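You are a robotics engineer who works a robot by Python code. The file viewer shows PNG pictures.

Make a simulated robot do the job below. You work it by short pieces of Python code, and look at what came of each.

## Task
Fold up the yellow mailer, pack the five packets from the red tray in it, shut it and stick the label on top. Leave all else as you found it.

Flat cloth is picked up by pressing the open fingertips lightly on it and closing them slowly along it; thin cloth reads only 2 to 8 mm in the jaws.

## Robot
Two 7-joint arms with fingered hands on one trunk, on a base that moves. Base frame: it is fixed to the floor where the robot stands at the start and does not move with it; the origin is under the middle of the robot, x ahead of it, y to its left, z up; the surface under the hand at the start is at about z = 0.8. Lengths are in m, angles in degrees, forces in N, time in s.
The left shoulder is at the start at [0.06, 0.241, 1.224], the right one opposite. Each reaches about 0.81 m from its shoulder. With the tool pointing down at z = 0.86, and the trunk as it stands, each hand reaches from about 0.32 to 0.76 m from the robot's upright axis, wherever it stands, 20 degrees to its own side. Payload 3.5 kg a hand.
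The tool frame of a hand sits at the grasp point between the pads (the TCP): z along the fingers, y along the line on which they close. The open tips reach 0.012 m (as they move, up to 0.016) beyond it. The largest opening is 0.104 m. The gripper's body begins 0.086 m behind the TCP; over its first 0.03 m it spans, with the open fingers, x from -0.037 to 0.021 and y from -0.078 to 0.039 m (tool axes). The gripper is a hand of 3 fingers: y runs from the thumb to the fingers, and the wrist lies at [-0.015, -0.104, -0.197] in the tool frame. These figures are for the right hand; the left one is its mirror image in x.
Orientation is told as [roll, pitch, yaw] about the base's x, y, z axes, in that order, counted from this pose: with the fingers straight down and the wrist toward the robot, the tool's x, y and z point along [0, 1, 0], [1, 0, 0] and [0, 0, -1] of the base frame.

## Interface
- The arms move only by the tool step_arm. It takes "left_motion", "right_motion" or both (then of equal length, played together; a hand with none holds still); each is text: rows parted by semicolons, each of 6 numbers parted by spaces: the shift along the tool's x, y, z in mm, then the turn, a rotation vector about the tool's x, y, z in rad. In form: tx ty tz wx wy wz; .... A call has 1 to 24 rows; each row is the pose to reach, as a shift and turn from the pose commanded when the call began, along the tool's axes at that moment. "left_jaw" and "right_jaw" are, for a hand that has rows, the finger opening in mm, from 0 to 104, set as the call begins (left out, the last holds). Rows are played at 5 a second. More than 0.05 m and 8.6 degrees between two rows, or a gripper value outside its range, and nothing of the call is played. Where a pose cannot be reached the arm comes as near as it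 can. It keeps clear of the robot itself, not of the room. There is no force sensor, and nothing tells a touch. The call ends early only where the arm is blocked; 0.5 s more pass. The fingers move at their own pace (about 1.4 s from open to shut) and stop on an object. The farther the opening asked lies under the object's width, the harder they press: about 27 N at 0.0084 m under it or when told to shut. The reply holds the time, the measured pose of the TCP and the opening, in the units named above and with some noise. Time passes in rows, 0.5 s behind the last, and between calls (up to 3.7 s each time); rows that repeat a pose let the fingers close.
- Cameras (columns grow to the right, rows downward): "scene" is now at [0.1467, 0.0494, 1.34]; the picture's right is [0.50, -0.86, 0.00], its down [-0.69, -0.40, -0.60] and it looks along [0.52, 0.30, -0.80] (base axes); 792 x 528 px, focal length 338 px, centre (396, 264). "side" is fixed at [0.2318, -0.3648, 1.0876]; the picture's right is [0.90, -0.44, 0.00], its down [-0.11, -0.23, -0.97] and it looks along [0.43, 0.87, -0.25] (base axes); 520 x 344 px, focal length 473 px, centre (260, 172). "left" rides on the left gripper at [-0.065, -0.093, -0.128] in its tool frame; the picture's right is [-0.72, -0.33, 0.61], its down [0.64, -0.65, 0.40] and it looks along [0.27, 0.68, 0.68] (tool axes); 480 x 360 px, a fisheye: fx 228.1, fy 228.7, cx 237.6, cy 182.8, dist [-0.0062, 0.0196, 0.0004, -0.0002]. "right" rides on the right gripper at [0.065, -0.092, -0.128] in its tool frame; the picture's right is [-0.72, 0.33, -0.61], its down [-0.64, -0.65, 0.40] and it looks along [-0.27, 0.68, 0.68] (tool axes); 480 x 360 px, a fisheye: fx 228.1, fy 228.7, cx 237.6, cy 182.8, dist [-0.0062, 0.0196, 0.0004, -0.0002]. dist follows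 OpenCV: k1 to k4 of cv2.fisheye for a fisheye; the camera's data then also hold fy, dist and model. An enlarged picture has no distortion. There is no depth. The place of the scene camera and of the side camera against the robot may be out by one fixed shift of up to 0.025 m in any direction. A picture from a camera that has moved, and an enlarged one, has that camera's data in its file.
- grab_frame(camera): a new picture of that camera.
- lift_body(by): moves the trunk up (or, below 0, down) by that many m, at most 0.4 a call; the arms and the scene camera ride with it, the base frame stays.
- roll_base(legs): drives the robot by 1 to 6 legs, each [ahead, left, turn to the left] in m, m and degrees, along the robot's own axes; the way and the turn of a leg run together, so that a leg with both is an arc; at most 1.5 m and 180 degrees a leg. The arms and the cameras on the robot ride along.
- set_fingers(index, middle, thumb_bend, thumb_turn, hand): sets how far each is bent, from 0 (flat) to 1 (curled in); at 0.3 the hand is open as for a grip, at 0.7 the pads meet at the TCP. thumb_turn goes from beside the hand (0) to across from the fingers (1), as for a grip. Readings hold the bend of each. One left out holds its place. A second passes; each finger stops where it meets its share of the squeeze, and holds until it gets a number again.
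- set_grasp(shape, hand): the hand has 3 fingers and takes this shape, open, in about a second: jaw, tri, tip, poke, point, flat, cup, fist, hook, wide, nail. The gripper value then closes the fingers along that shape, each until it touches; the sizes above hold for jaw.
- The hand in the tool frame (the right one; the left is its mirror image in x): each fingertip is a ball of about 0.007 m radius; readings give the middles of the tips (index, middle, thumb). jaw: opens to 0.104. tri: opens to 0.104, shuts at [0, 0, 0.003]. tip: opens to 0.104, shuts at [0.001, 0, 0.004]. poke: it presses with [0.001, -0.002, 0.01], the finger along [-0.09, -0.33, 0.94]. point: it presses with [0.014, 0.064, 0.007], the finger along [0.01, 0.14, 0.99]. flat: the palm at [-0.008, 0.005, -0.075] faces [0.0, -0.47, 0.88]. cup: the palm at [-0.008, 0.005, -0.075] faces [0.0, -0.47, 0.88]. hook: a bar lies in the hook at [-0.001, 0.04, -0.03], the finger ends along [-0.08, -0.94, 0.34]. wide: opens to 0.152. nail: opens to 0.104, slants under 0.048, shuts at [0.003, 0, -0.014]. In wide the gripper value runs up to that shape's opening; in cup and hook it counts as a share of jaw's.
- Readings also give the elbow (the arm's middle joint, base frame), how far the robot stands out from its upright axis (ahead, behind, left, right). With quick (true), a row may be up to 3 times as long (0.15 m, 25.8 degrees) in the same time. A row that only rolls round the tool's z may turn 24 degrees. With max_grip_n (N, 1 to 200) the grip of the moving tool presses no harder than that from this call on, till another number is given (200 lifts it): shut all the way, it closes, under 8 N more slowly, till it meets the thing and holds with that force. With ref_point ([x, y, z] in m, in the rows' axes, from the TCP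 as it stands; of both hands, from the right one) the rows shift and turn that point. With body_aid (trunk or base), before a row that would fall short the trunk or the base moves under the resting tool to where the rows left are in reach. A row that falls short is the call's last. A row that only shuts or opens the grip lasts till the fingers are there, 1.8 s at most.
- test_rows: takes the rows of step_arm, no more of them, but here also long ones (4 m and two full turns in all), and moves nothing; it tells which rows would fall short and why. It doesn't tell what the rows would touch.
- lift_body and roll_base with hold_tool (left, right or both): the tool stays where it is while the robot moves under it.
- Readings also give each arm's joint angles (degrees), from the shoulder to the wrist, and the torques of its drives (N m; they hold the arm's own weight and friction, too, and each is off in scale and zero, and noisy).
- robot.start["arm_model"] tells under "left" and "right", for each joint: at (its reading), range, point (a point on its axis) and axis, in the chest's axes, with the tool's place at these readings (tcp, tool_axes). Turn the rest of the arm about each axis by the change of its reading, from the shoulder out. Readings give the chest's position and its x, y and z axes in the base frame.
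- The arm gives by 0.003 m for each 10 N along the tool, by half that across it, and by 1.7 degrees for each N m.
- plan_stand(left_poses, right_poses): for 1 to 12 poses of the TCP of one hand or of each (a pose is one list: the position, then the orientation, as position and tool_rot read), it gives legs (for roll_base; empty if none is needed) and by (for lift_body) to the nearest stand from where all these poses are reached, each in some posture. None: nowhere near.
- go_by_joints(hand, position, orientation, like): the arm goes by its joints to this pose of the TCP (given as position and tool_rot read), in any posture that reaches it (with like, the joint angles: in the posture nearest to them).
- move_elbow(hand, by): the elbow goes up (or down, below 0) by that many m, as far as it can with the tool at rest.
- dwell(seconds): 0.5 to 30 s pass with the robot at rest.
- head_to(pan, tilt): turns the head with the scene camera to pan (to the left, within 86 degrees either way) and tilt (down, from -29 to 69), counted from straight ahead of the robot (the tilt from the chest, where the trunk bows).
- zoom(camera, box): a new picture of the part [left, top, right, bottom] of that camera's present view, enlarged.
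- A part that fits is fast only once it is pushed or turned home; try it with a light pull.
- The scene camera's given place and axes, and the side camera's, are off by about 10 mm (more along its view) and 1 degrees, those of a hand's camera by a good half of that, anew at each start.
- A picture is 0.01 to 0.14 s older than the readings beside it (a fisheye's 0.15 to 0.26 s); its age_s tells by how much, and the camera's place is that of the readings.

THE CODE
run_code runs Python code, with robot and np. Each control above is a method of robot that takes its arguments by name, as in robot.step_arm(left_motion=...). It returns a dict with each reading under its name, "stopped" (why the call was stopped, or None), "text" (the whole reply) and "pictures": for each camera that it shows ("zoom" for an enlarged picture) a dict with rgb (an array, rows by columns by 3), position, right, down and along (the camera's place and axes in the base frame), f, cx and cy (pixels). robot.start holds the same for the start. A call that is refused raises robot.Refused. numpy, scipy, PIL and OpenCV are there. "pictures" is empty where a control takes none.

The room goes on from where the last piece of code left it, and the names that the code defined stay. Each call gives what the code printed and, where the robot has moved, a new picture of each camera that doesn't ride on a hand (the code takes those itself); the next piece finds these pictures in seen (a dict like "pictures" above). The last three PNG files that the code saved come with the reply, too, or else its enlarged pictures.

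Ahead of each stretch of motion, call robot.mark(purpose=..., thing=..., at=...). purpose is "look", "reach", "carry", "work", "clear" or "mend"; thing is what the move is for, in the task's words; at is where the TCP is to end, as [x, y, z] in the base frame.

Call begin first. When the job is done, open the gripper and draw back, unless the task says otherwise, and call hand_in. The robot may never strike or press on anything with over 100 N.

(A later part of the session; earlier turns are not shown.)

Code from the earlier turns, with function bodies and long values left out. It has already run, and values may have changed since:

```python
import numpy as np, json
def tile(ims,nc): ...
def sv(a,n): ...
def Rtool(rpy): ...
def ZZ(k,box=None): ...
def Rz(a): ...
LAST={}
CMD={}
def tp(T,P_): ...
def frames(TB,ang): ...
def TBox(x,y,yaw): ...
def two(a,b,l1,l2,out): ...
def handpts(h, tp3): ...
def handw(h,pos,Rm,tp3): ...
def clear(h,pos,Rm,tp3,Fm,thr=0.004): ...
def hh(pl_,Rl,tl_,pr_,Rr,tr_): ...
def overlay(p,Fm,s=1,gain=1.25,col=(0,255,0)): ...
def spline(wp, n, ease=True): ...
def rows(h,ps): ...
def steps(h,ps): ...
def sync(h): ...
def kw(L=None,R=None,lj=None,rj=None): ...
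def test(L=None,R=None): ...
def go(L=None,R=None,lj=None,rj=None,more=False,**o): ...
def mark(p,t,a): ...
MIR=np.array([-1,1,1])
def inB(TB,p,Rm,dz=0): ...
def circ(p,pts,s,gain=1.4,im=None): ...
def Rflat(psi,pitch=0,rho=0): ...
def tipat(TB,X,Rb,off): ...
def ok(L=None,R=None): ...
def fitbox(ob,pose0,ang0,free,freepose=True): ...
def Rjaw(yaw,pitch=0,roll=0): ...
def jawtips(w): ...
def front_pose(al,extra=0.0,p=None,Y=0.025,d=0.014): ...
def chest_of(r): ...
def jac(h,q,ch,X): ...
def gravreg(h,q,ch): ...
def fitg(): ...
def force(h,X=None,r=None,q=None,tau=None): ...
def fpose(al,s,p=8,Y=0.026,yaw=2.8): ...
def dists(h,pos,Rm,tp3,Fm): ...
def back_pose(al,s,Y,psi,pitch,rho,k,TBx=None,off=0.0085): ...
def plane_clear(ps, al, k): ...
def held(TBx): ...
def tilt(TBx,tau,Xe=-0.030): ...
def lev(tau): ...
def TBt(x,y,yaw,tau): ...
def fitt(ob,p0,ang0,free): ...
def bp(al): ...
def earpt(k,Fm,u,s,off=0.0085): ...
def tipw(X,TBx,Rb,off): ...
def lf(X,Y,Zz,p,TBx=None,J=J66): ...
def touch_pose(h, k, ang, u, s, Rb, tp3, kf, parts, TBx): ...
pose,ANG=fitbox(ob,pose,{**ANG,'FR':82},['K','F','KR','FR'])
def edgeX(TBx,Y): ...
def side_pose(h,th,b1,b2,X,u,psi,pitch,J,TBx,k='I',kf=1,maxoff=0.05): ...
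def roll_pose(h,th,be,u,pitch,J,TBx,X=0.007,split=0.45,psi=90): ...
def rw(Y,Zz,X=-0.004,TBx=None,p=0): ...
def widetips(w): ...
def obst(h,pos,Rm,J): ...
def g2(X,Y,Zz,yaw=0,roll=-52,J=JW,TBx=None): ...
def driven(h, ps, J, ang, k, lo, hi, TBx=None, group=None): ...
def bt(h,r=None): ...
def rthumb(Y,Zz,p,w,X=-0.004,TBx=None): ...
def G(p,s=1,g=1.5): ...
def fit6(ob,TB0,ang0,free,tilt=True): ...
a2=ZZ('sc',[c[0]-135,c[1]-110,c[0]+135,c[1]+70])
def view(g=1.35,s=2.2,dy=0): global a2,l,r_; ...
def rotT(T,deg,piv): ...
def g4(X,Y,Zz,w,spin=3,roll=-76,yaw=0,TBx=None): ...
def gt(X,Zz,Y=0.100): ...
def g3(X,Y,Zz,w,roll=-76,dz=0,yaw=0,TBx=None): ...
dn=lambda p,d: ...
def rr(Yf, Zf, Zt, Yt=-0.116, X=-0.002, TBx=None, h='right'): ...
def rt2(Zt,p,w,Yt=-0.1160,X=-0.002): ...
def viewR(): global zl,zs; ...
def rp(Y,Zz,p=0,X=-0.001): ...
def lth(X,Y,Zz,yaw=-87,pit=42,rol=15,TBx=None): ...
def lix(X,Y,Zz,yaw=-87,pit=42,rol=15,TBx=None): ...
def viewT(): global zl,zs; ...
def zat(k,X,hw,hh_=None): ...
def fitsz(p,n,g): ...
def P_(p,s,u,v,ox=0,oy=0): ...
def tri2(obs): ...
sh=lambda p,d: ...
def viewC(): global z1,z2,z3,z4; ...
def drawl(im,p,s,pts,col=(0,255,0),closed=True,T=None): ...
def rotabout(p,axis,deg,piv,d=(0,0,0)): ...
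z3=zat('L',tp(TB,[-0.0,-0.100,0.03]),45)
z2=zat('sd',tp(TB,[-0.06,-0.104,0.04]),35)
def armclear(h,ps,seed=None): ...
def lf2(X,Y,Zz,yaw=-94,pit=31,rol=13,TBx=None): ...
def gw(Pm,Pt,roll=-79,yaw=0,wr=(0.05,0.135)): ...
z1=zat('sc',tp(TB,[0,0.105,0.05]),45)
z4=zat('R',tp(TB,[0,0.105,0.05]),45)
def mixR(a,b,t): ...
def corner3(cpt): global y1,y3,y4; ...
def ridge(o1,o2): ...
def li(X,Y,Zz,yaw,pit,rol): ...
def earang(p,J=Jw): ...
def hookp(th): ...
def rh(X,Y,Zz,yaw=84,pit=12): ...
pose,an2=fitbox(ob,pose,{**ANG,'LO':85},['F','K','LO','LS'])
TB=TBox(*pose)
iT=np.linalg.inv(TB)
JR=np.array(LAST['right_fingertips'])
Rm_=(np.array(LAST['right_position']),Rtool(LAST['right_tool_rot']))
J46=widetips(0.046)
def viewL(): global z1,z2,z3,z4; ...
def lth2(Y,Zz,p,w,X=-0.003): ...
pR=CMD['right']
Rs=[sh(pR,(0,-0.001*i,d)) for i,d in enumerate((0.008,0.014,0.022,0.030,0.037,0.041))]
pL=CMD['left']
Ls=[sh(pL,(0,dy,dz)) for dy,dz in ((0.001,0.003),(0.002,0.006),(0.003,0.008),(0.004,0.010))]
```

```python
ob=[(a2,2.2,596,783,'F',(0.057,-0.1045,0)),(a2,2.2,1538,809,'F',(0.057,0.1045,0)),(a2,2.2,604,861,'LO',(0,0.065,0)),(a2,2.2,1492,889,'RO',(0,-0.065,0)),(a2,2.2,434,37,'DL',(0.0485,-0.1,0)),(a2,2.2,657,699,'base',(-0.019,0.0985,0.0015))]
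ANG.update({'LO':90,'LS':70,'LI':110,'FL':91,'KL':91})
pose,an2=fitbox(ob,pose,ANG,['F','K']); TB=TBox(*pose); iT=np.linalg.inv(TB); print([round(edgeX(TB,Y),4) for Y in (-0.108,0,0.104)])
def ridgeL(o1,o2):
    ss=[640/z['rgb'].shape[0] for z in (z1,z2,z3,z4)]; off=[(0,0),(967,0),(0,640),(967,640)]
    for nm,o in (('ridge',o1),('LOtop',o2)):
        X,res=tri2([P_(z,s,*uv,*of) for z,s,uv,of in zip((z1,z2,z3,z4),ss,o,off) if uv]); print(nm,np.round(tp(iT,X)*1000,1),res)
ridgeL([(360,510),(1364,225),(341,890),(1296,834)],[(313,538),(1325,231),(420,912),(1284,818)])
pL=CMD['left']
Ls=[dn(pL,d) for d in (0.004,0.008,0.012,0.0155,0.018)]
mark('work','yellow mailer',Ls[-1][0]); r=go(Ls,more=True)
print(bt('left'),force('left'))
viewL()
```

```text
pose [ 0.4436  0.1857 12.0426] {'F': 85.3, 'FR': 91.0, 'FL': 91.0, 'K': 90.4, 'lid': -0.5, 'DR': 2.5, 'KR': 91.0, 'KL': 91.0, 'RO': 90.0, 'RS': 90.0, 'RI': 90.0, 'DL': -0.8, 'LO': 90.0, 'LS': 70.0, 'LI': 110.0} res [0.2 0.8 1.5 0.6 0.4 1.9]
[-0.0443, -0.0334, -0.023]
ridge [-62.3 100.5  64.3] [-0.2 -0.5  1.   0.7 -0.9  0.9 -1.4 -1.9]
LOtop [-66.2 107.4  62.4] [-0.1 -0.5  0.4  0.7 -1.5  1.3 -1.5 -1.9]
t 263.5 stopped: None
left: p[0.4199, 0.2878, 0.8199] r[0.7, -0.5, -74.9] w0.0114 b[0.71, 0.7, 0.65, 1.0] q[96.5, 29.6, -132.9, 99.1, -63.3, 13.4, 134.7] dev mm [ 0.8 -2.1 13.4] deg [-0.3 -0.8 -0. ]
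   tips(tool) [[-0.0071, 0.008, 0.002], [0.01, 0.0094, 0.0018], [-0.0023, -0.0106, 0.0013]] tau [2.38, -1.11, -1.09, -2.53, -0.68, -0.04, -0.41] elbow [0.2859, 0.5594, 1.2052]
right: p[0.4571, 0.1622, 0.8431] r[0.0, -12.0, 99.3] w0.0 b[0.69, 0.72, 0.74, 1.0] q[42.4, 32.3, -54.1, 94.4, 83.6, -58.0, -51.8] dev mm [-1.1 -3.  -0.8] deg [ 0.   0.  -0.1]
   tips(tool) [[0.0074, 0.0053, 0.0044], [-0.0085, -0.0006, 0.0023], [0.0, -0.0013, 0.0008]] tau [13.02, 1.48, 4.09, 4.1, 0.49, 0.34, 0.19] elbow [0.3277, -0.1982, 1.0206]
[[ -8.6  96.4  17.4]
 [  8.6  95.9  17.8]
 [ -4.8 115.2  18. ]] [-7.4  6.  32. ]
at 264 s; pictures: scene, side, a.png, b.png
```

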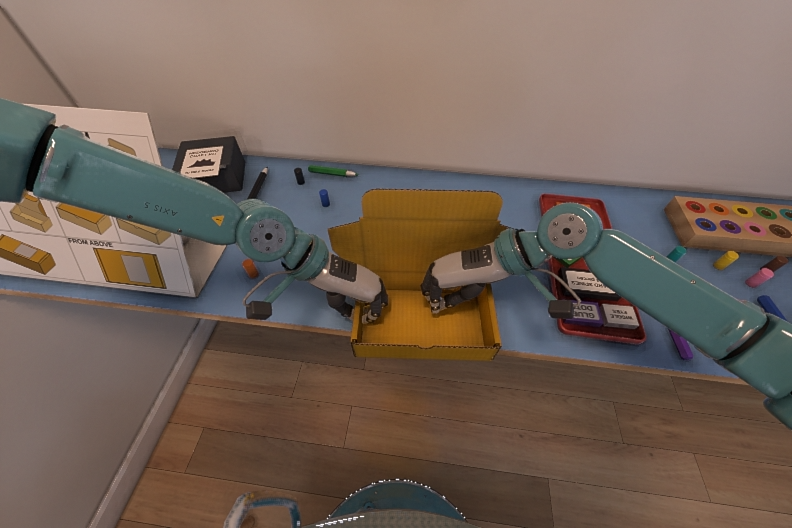

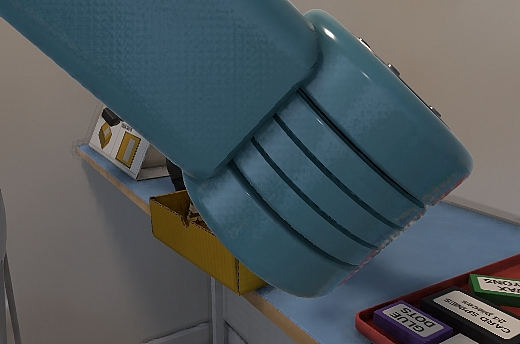

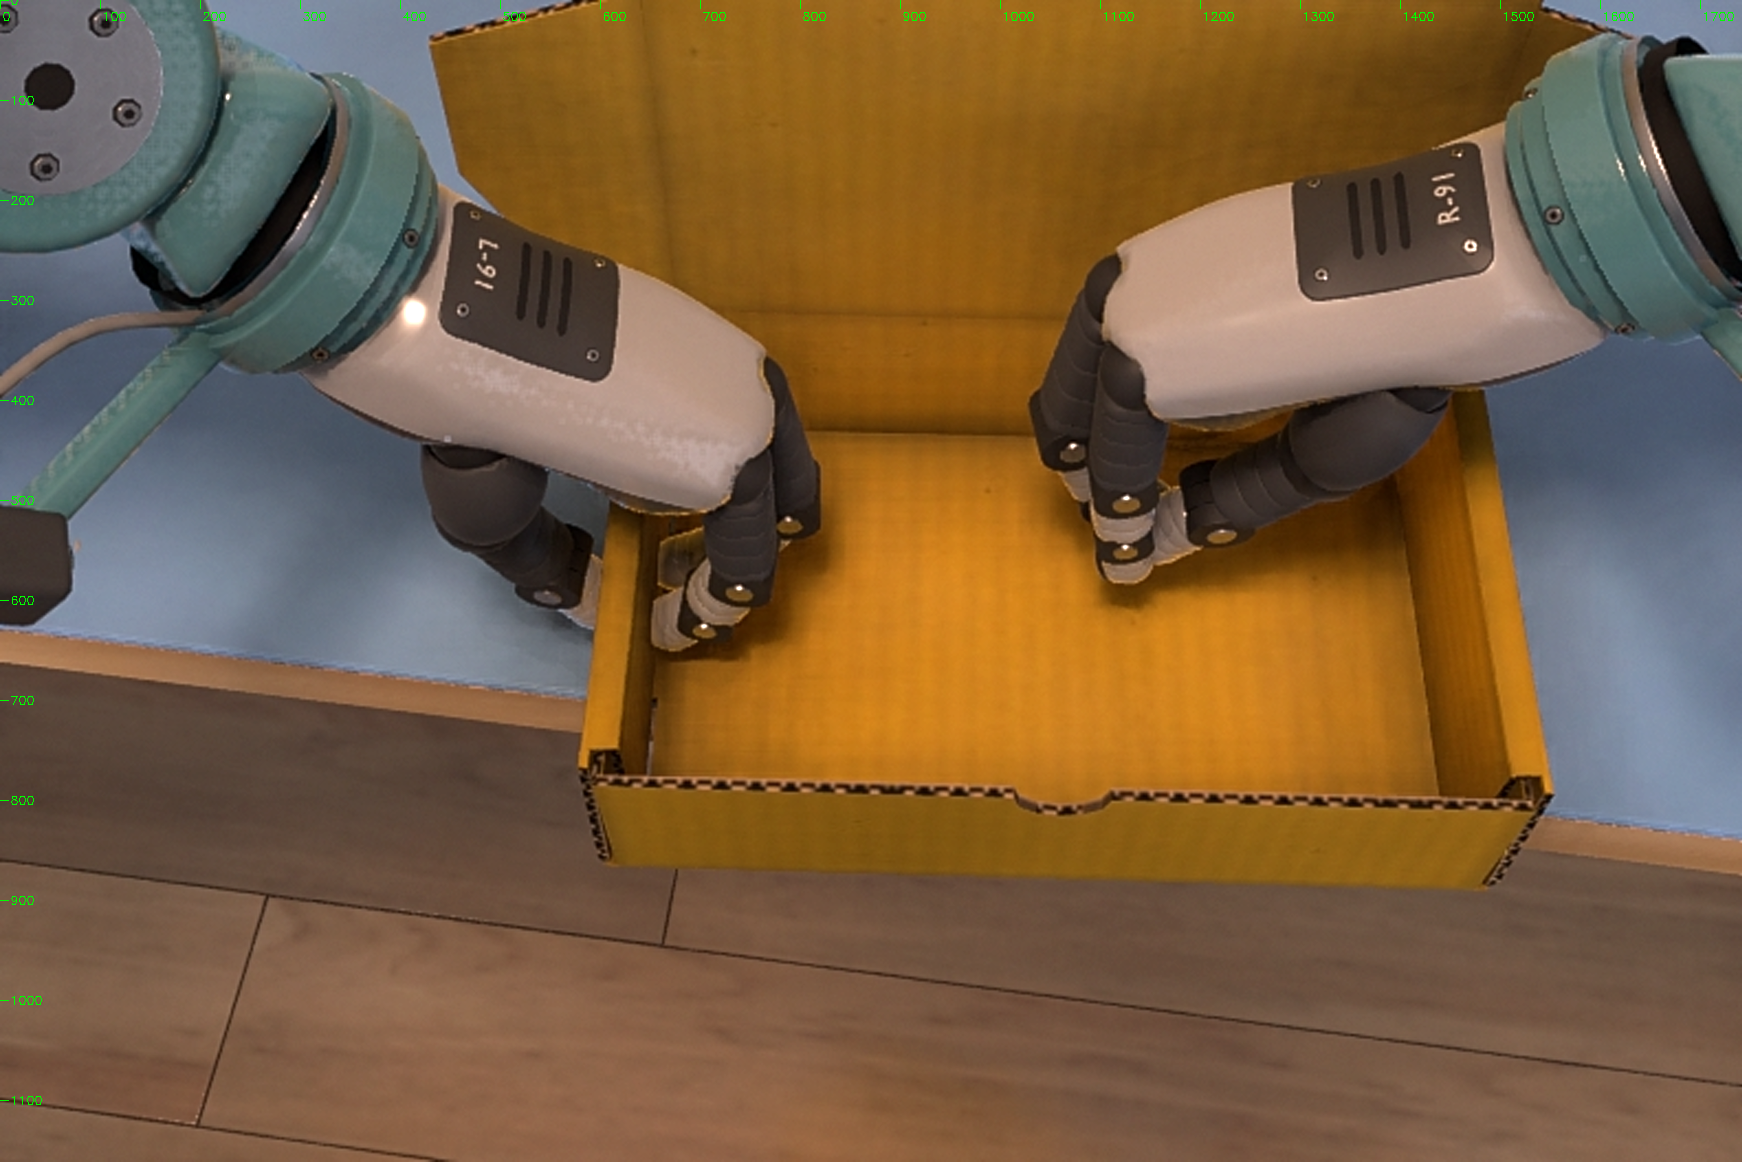

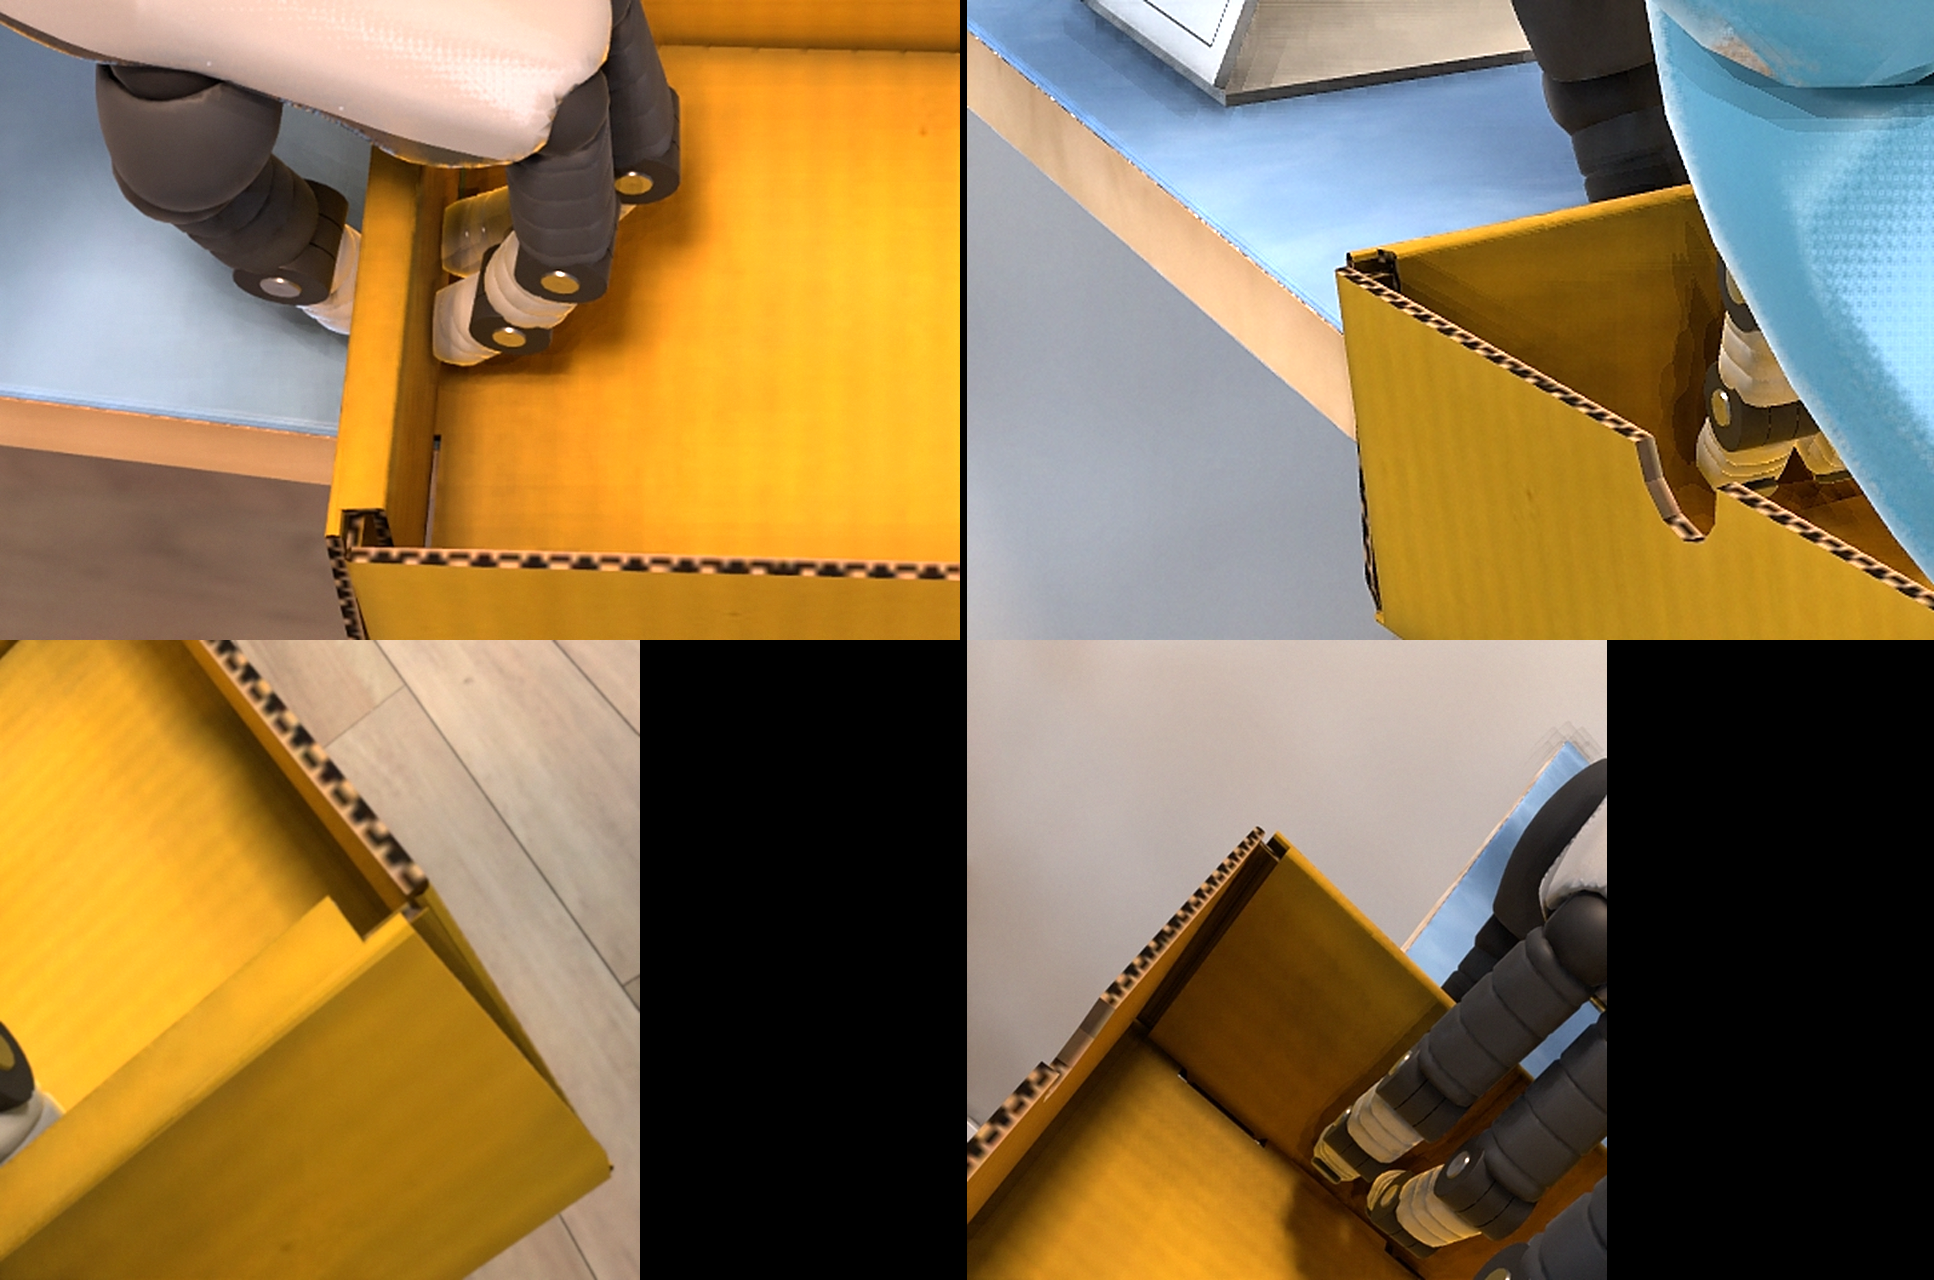

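```python
ridgeL([(383,511),(1393,251),(328,896),(1291,848)],[(334,537),(1351,255),(408,911),(1277,831)])
y4=zat('R',tp(TB,[-0.033,0.1,0.005]),16); y5=zat('R',tp(TB,[-0.06,0.104,0.058]),12); y2=zat('sd',tp(TB,[-0.06,0.104,0.058]),10); y3=zat('L',tp(TB,[-0.033,-0.1,0.005]),16)
sv(tile([fitsz(y4,600,3.0),fitsz(y5,600,2.0),fitsz(y3,600,2.0),fitsz(y2,600,2.2)],2),'b.png')
```

```text
ridge [-62.4 101.5  61.6] [-1.  -0.6  0.6  0.6 -1.4  0.1 -1.7 -0.9]
LOtop [-66.5 108.4  60. ] [-0.6 -0.2  0.   0.7 -1.8  0.7 -1.4 -1.2]
at 264 s; pictures: b.png
```

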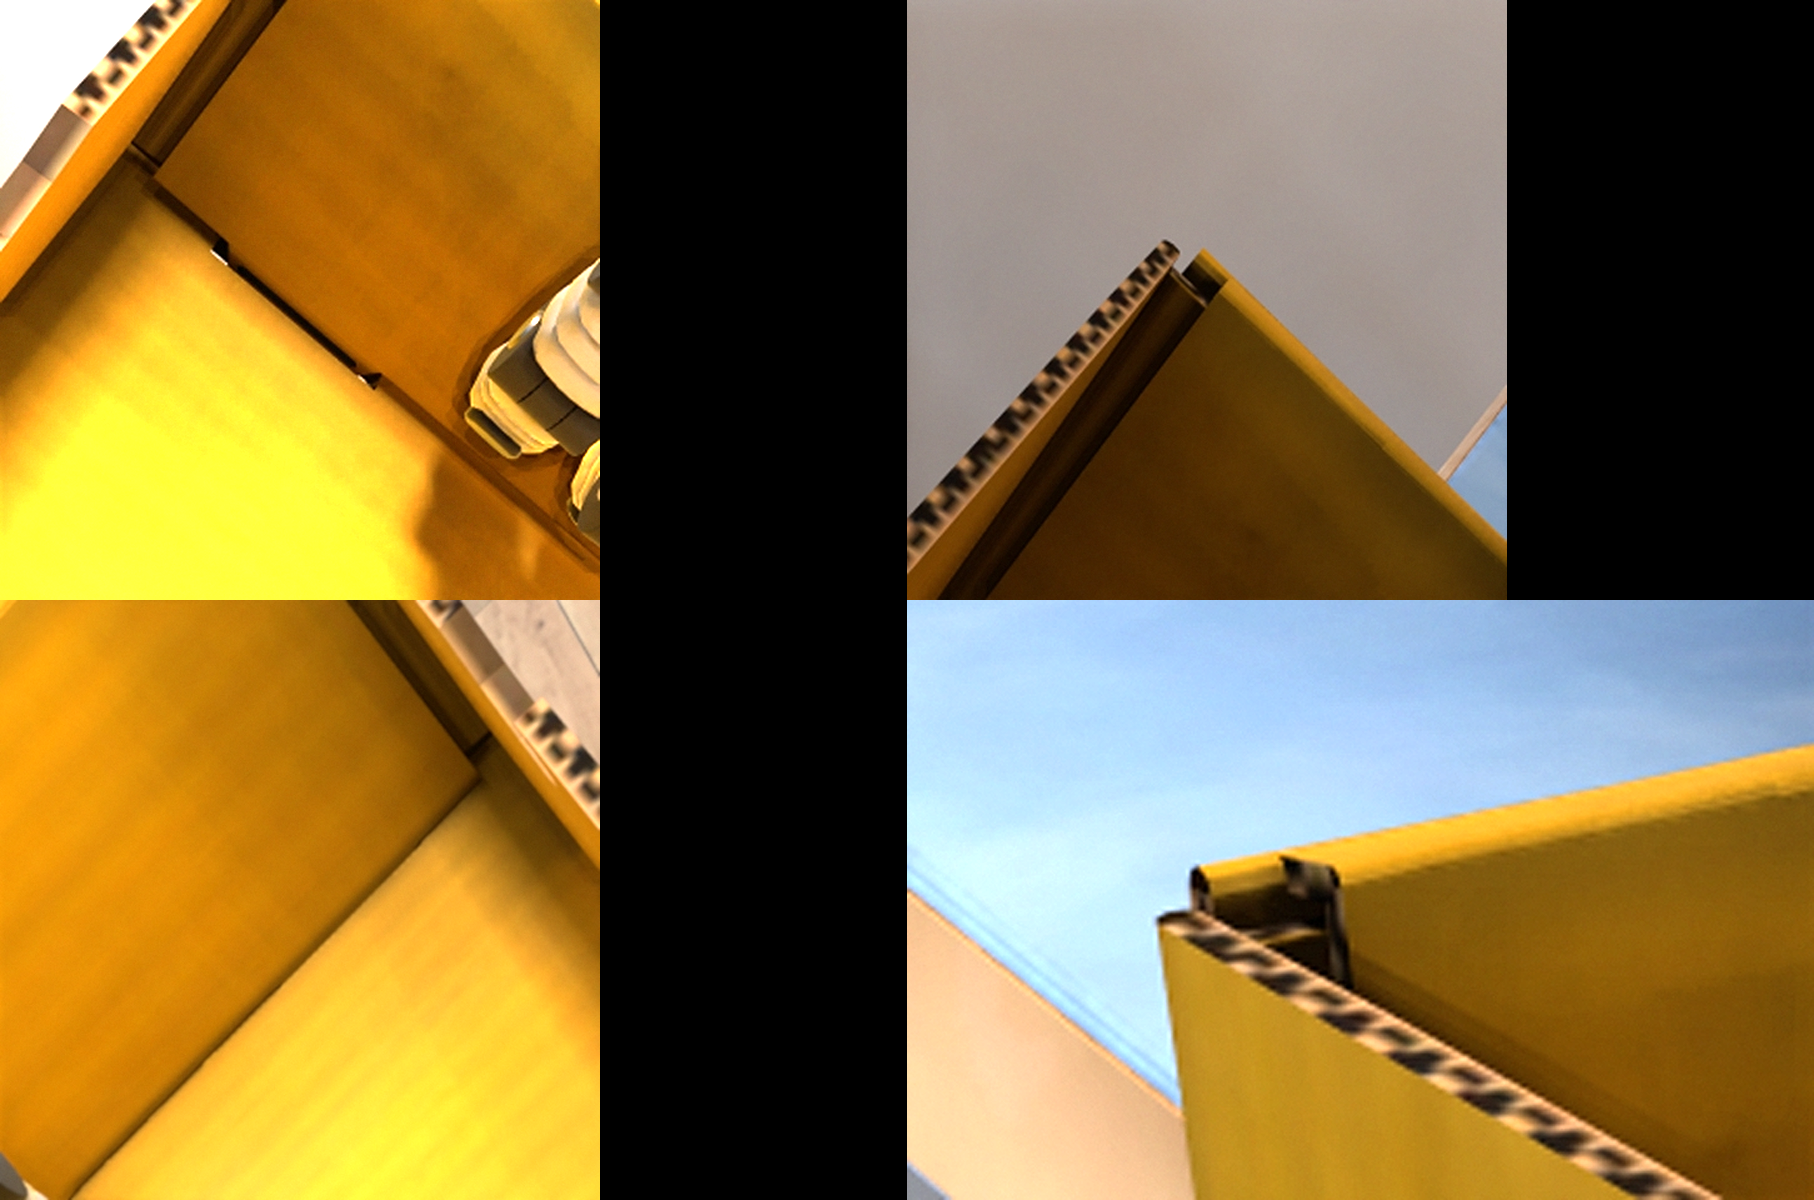

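```python
pL=CMD['left']; pR=CMD['right']
T3=TBox(0.497,0.180,7.0)
up_=dn(pL,-0.0150); tgt=(np.r_[tp(T3,[-0.002,0.1055,0])[:2],up_[0][2]],pL[1])
Ls=[dn(pL,-0.006),dn(pL,-0.012)]+spline([up_,tgt],10)
JRs=np.array([[0.0070,0.0053,0.0044],[-0.0085,-0.0006,0.0023],[0.0,-0.0013,0.0008]])
def rix(X,Y,Zz,yaw=94,pit=42,rol=-17,T=None): return tipat(TB if T is None else T,(X,Y,Zz),Rjaw(yaw,pit,rol),JRs[0])
hov=rix(-0.050,0.095,0.084,T=T3)
Rs=spline([pR,(pR[0]+[0.0,0.0,0.035],mixR(pR[1],hov[1],0.2)),(np.array([0.447,0.205,0.905]),mixR(pR[1],hov[1],0.75)),hov],14)
JL=np.array(LAST['left_fingertips'])*MIR
loc=tp(iT,pL[0])
for i in range(14):
    a=Ls[min(i,len(Ls)-1)]; b=Rs[i]; f=np.linalg.norm(a[0][:2]-pL[0][:2])/np.linalg.norm(tgt[0][:2]-pL[0][:2]); yw=pose[2]+f*(7-pose[2]); Tm=TBox(*(a[0][:2]-(Rz(yw)@loc)[:2]),yw)
    print(i,np.round(b[0],3),clear('right',*b,JRs,frames(Tm,ANG),0.012),hh(*a,JL,*b,JRs),armclear('left',a)[0])
print(ok(Ls,Rs))
```

```text
0 [0.458 0.165 0.852] ['lid/wrist:11', 'DR/wrist:7'] (58, np.str_('middle1'), np.str_('middle1')) 148
1 [0.458 0.165 0.861] ['DR/wrist:10'] (59, np.str_('middle1'), np.str_('middle1')) 149
2 [0.458 0.165 0.871] [] (60, np.str_('middle1'), np.str_('middle1')) 149
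3 [0.458 0.165 0.88 ] [] (62, np.str_('middle1'), np.str_('middle1')) 147
4 [0.457 0.168 0.887] [] (63, np.str_('middle1'), np.str_('middle1')) 144
5 [0.455 0.175 0.895] [] (58, np.str_('index1'), np.str_('index')) 142
6 [0.451 0.186 0.901] [] (45, np.str_('index1'), np.str_('index')) 139
7 [0.448 0.198 0.904] [] (33, np.str_('index1'), np.str_('index')) 136
8 [0.446 0.21  0.905] [] (24, np.str_('index1'), np.str_('middle')) 134
9 [0.445 0.223 0.902] [] (14, np.str_('index1'), np.str_('middle')) 132
10 [0.444 0.235 0.898] [] (9, np.str_('index1'), np.str_('middle')) 132
11 [0.443 0.246 0.893] [] (9, np.str_('index1'), np.str_('middle')) 131
12 [0.443 0.254 0.889] [] (9, np.str_('index1'), np.str_('middle')) 131
13 [0.443 0.261 0.886] [] (11, np.str_('palm'), np.str_('middle')) 131
True
at 264 s; pictures: scene, side
```

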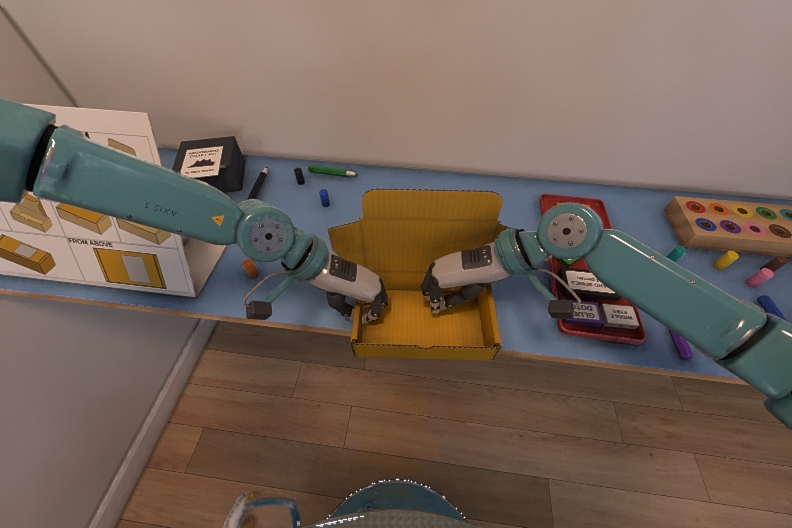

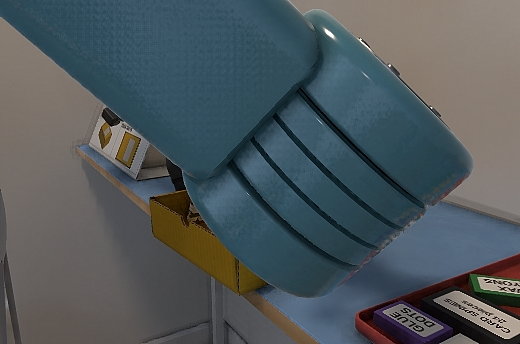

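```python
Rs=spline([pR,(pR[0]+[-0.008,0.0,0.036],mixR(pR[1],hov[1],0.2)),(np.array([0.441,0.203,0.905]),mixR(pR[1],hov[1],0.75)),hov],14)
assert ok(Ls,Rs)
mark('carry','yellow mailer',Ls[-1][0]); r=go(Ls,Rs,more=True)
print(force('left'),force('right'))
Told=TB; TB=T3; iT=np.linalg.inv(TB); viewL()
```

```text
t 267.4 stopped: None
left: p[0.4819, 0.2805, 0.8232] r[0.3, -0.2, -75.0] w0.0095 b[0.7, 0.69, 0.66, 1.0] q[89.9, 26.1, -121.0, 83.3, -55.7, 26.2, 124.3] dev mm [-0.3 -4.   1.7] deg [-0.1 -0.3 -0.1]
   tips(tool) [[-0.0071, 0.008, 0.002], [0.0099, 0.0094, 0.0033], [0.0002, -0.0095, 0.0009]] tau [12.48, 0.55, 5.33, 0.41, 0.25, -0.31, 0.0] elbow [0.2949, 0.5409, 1.1743]
right: p[0.4422, 0.2586, 0.8846] r[-17.2, -42.0, 101.0] w0.0 b[0.69, 0.72, 0.74, 1.0] q[25.8, 23.5, -44.7, 96.9, 97.0, -35.3, -81.2] dev mm [-0.5 -2.7 -1. ] deg [ 0.  -0.1 -0.1]
   tips(tool) [[0.0074, 0.0053, 0.0044], [-0.0085, -0.0006, 0.0023], [0.0, -0.0013, 0.0008]] tau [10.33, 1.22, 3.34, 5.26, 0.54, 0.19, 0.17] elbow [0.2696, -0.1696, 0.962]
[-0.2  0.4  0.6] [ 0.5  1.6 -0.4]
at 267 s; pictures: scene, side, a.png, b.png
```

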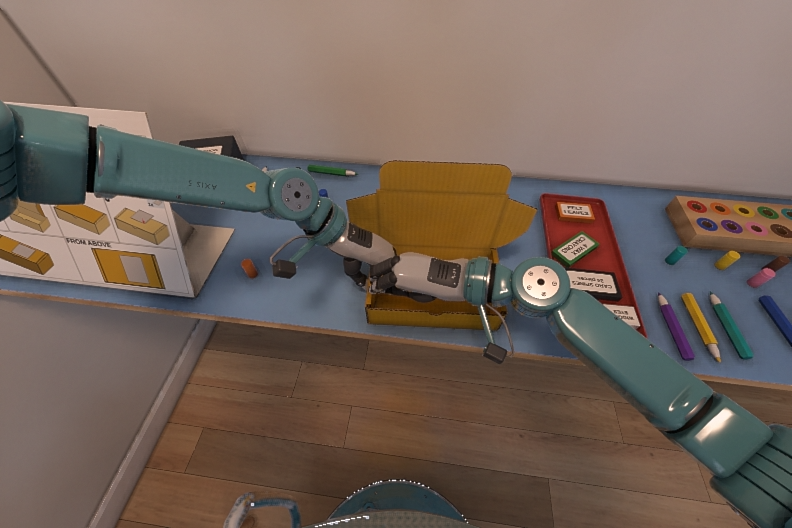

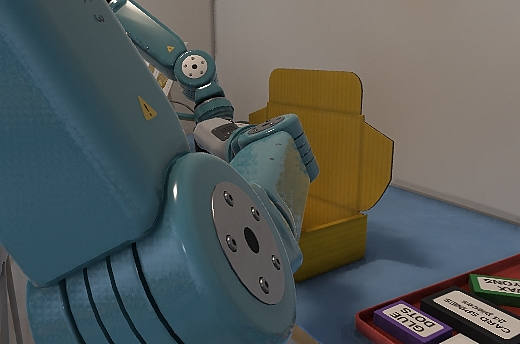

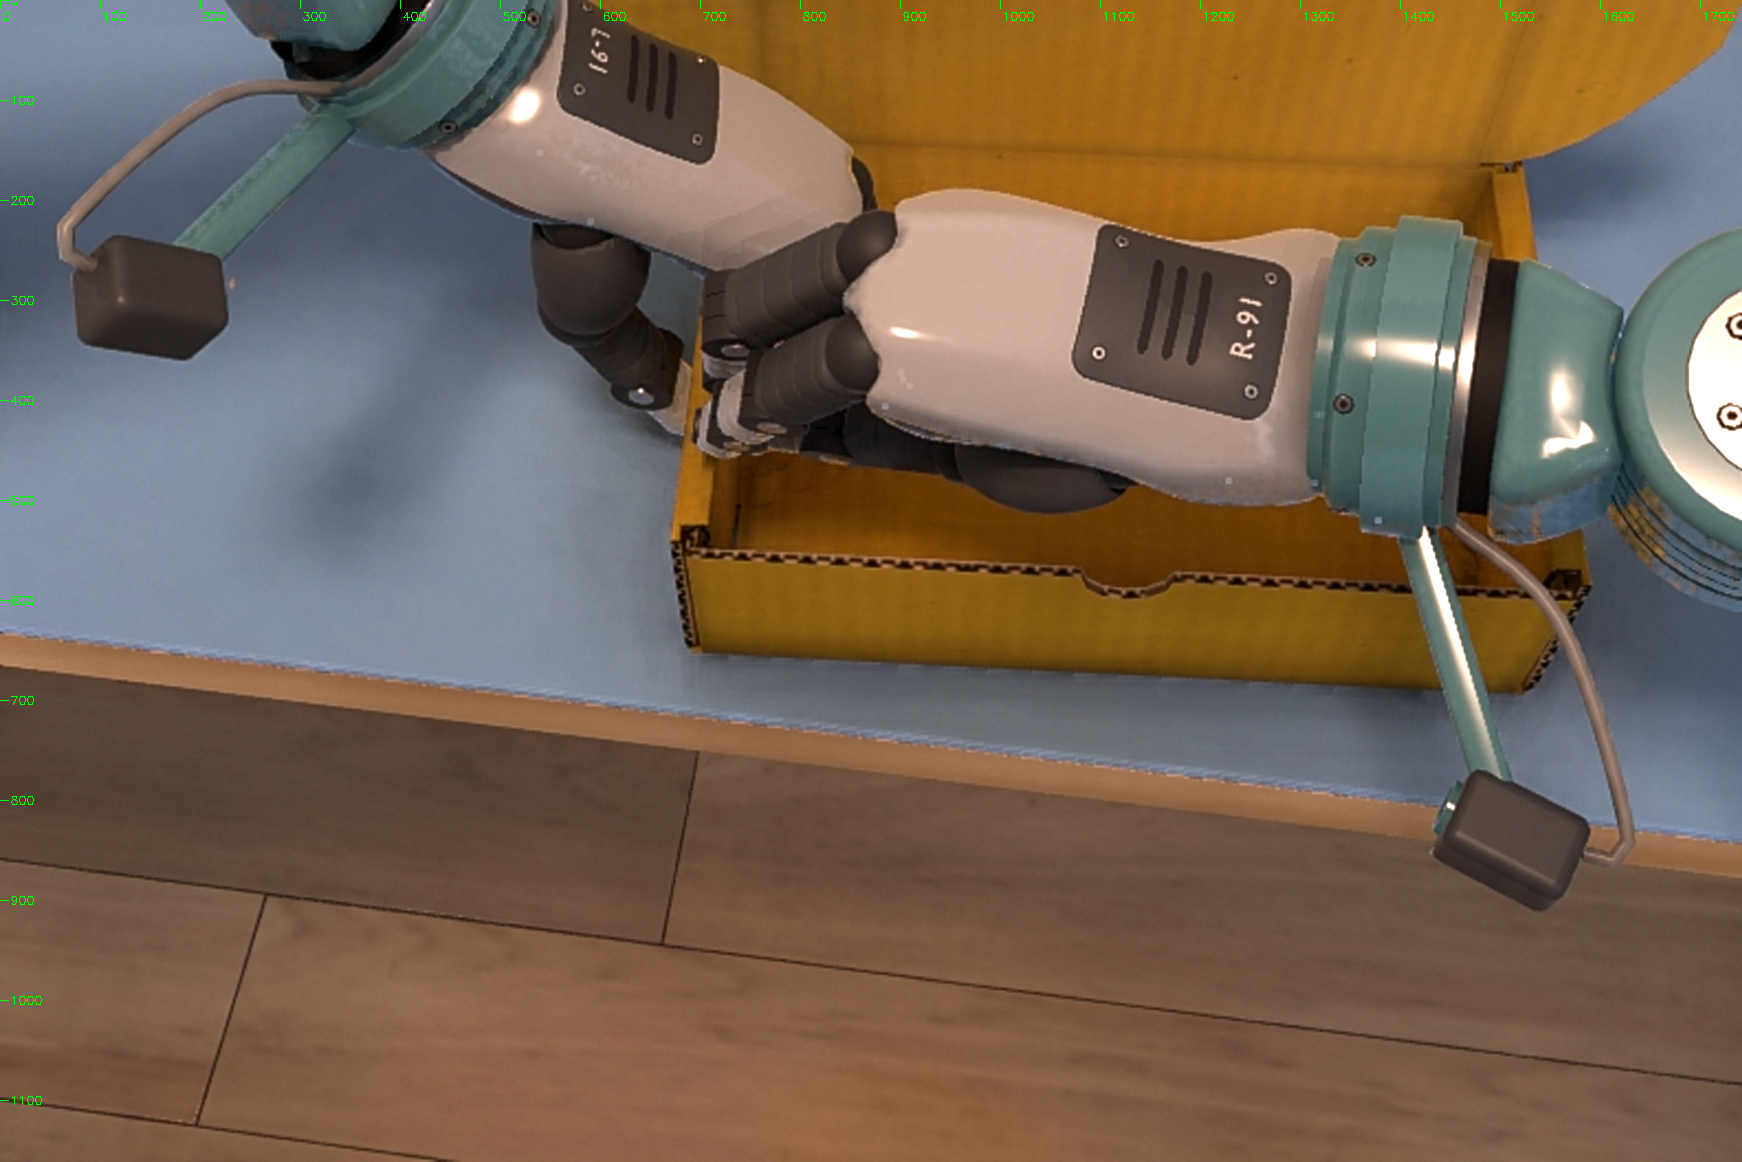

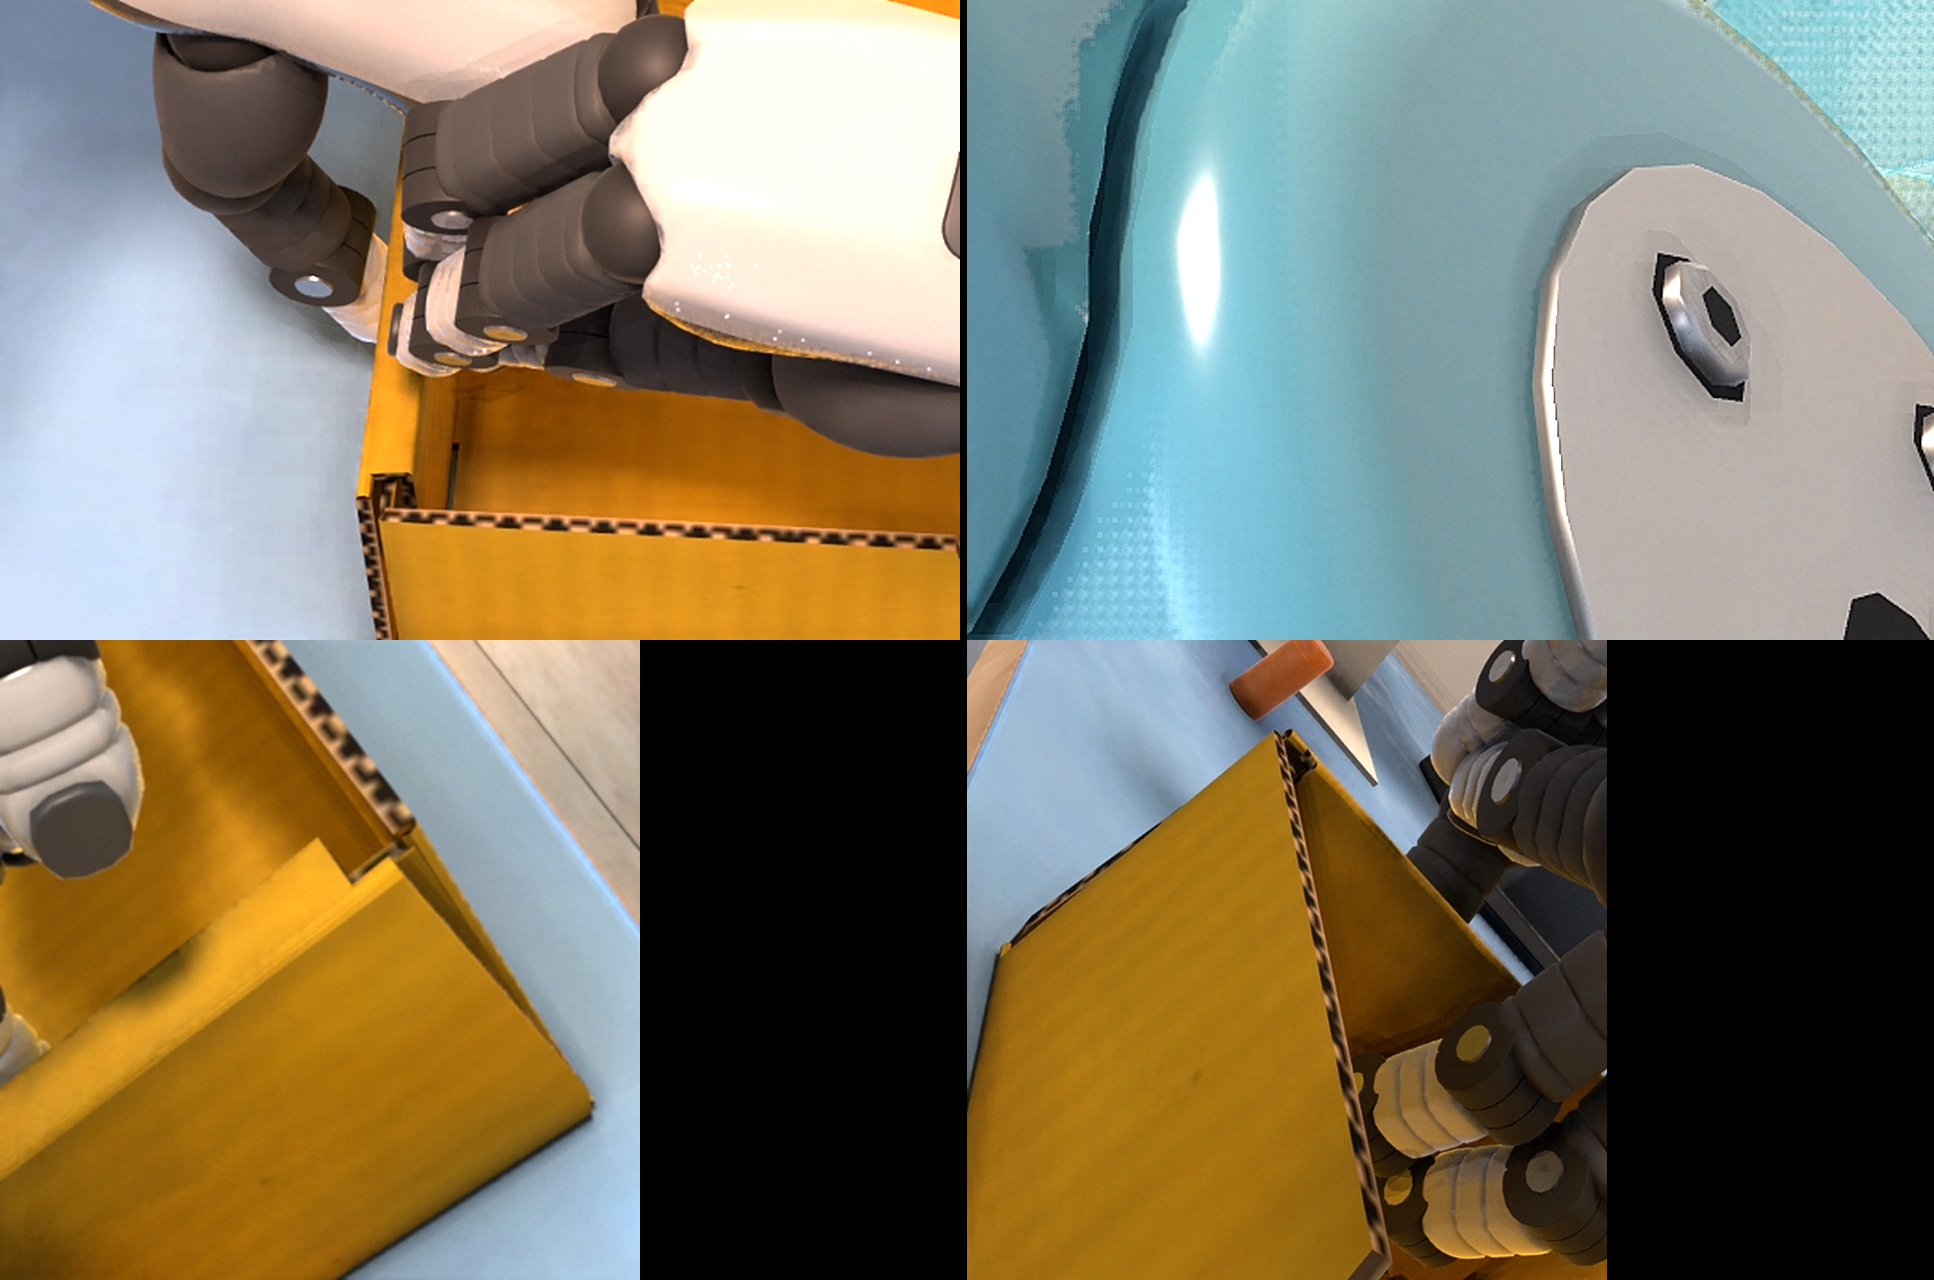

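```python
ob=[(a2,2.2,689,552,'F',(0.057,-0.1045,0)),(a2,2.2,1573,595,'F',(0.057,0.1045,0)),(a2,2.2,693,648,'LO',(0,0.065,0)),(a2,2.2,1529,688,'RO',(0,-0.065,0)),(a2,2.2,1513,166,'K',(0.0575,-0.1045,0)),(a2,2.2,1083,572,'F',(0.057,-0.0125,0)),(a2,2.2,1173,577,'F',(0.057,0.0125,0))]
pose,an2=fitbox(ob,(0.497,0.18,9),ANG,['F','K']); TB=TBox(*pose); iT=np.linalg.inv(TB); print([round(edgeX(TB,Y),4) for Y in (-0.108,0,0.104)])
ridgeL([(410,474),None,(316,838),(1315,756)],[(363,498),None,(397,857),(1292,732)])
print(bt('left'),bt('right'))
TRAY0=ZZ('sc',[530,180,670,350])
```

```text
pose [ 0.5032  0.179  10.2927] {'F': 84.7, 'FR': 91.0, 'FL': 91.0, 'K': 90.8, 'lid': -0.5, 'DR': 2.5, 'KR': 91.0, 'KL': 91.0, 'RO': 90.0, 'RS': 90.0, 'RI': 90.0, 'DL': -0.8, 'LO': 90.0, 'LS': 70.0, 'LI': 110.0} res [0.9 0.5 0.7 0.8 1.4 1.5 2.2]
[-0.0996, -0.092, -0.0848]
ridge [-64.1 100.4  61.5] [ 0.7  0.6 -0.8  0.9 -0.1 -1. ]
LOtop [-68.  107.3  59.8] [ 1.3  0.6 -1.6  1.6 -0.9 -2.1]
[[ -9.3  95.1  20.7]
 [  7.8  95.1  19.5]
 [ -3.4 113.1  21.8]] [[-51.7  97.3  82.9]
 [-37.   88.6  83.9]
 [-45.6  88.7  82.7]]
at 267 s; pictures: 1033_zoom.png
```

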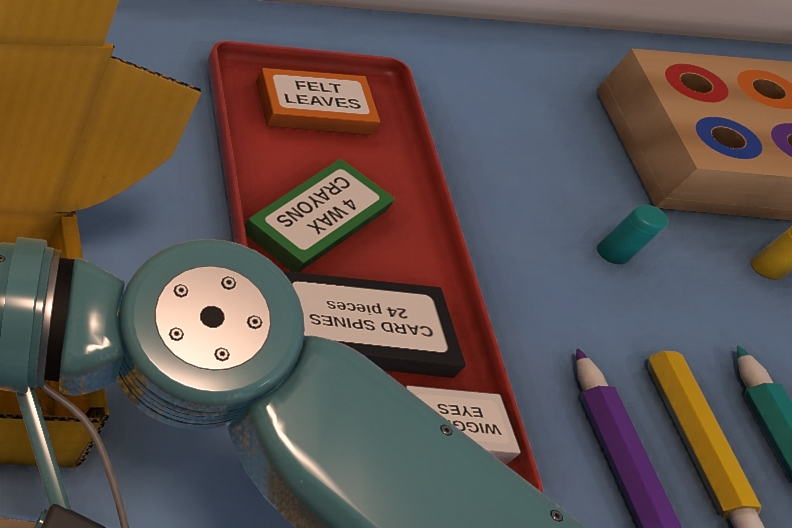

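```python
pL=CMD['left']; pR=CMD['right']; m=bt('right')[0]/1000
dx,dy=-0.0495-m[0],0.0990-m[1]; dz=0.0683-m[2]
Rs=[sh(pR,(dx*.6,dy*.65,dz*.3)),sh(pR,(dx,dy,dz*.68)),sh(pR,(dx,dy,dz))]+[sh(pR,(dx,dy-0.004*t,dz-0.022*t)) for t in (0.17,0.35,0.53,0.7,0.86,1.0)]
Ls=[pL,pL,dn(pL,0.002)]+[dn(pL,d) for d in (0.005,0.008,0.011,0.013,0.0145,0.0155)]
Lm_=(np.array(LAST['left_position']),Rtool(LAST['left_tool_rot']))
print(np.round([dx,dy,dz],4),[hh(*Lm_,JL,*b,JRs)[0] for b in Rs])
assert ok(Ls,Rs)
mark('work','yellow mailer',Rs[-1][0]); r=go(Ls,Rs,more=True)
print(bt('left'),bt('right'),force('left'),force('right'))
viewL()
```

```text
[ 0.0022  0.0017 -0.0146] [8, 8, 9, 9, 10, 11, 10, 10, 9]
t 269.7 stopped: None
left: p[0.4837, 0.2819, 0.8199] r[0.7, -0.4, -74.8] w0.0108 b[0.71, 0.7, 0.65, 1.0] q[88.9, 25.9, -120.4, 82.1, -55.5, 26.2, 123.3] dev mm [ 1.5 -2.6 13.9] deg [-0.2 -0.8  0.1]
   tips(tool) [[-0.007, 0.0053, 0.0002], [0.0099, 0.0076, 0.0015], [-0.0003, -0.0112, 0.0007]] tau [3.81, -2.33, -0.03, -0.32, -0.66, -0.48, -0.29] elbow [0.295, 0.5372, 1.1739]
right: p[0.4442, 0.2562, 0.8607] r[-17.5, -43.6, 101.4] w0.0 b[0.6, 0.72, 0.73, 1.0] q[23.1, 20.4, -41.3, 90.3, 103.5, -38.6, -92.6] dev mm [-1.  -3.2 11.7] deg [ 1.6 -0.   0.1]
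   tips(tool) [[0.0059, 0.0141, 0.0073], [-0.0098, -0.0007, 0.0034], [0.0, -0.0013, 0.0008]] tau [2.76, 4.79, -1.68, -3.66, -2.63, -0.45, -0.22] elbow [0.2526, -0.1605, 0.9548]
[[ -7.4  98.8  19.2]
 [  9.7  98.   18.1]
 [ -2.1 115.8  18.6]] [[-48.  102.6  63.6]
 [-33.9  86.4  59.5]
 [-44.1  86.1  58.8]] [-5.7  7.3 25.9] [-2.2 -4.9 23.7]
at 270 s; pictures: scene, side, a.png, b.png
```

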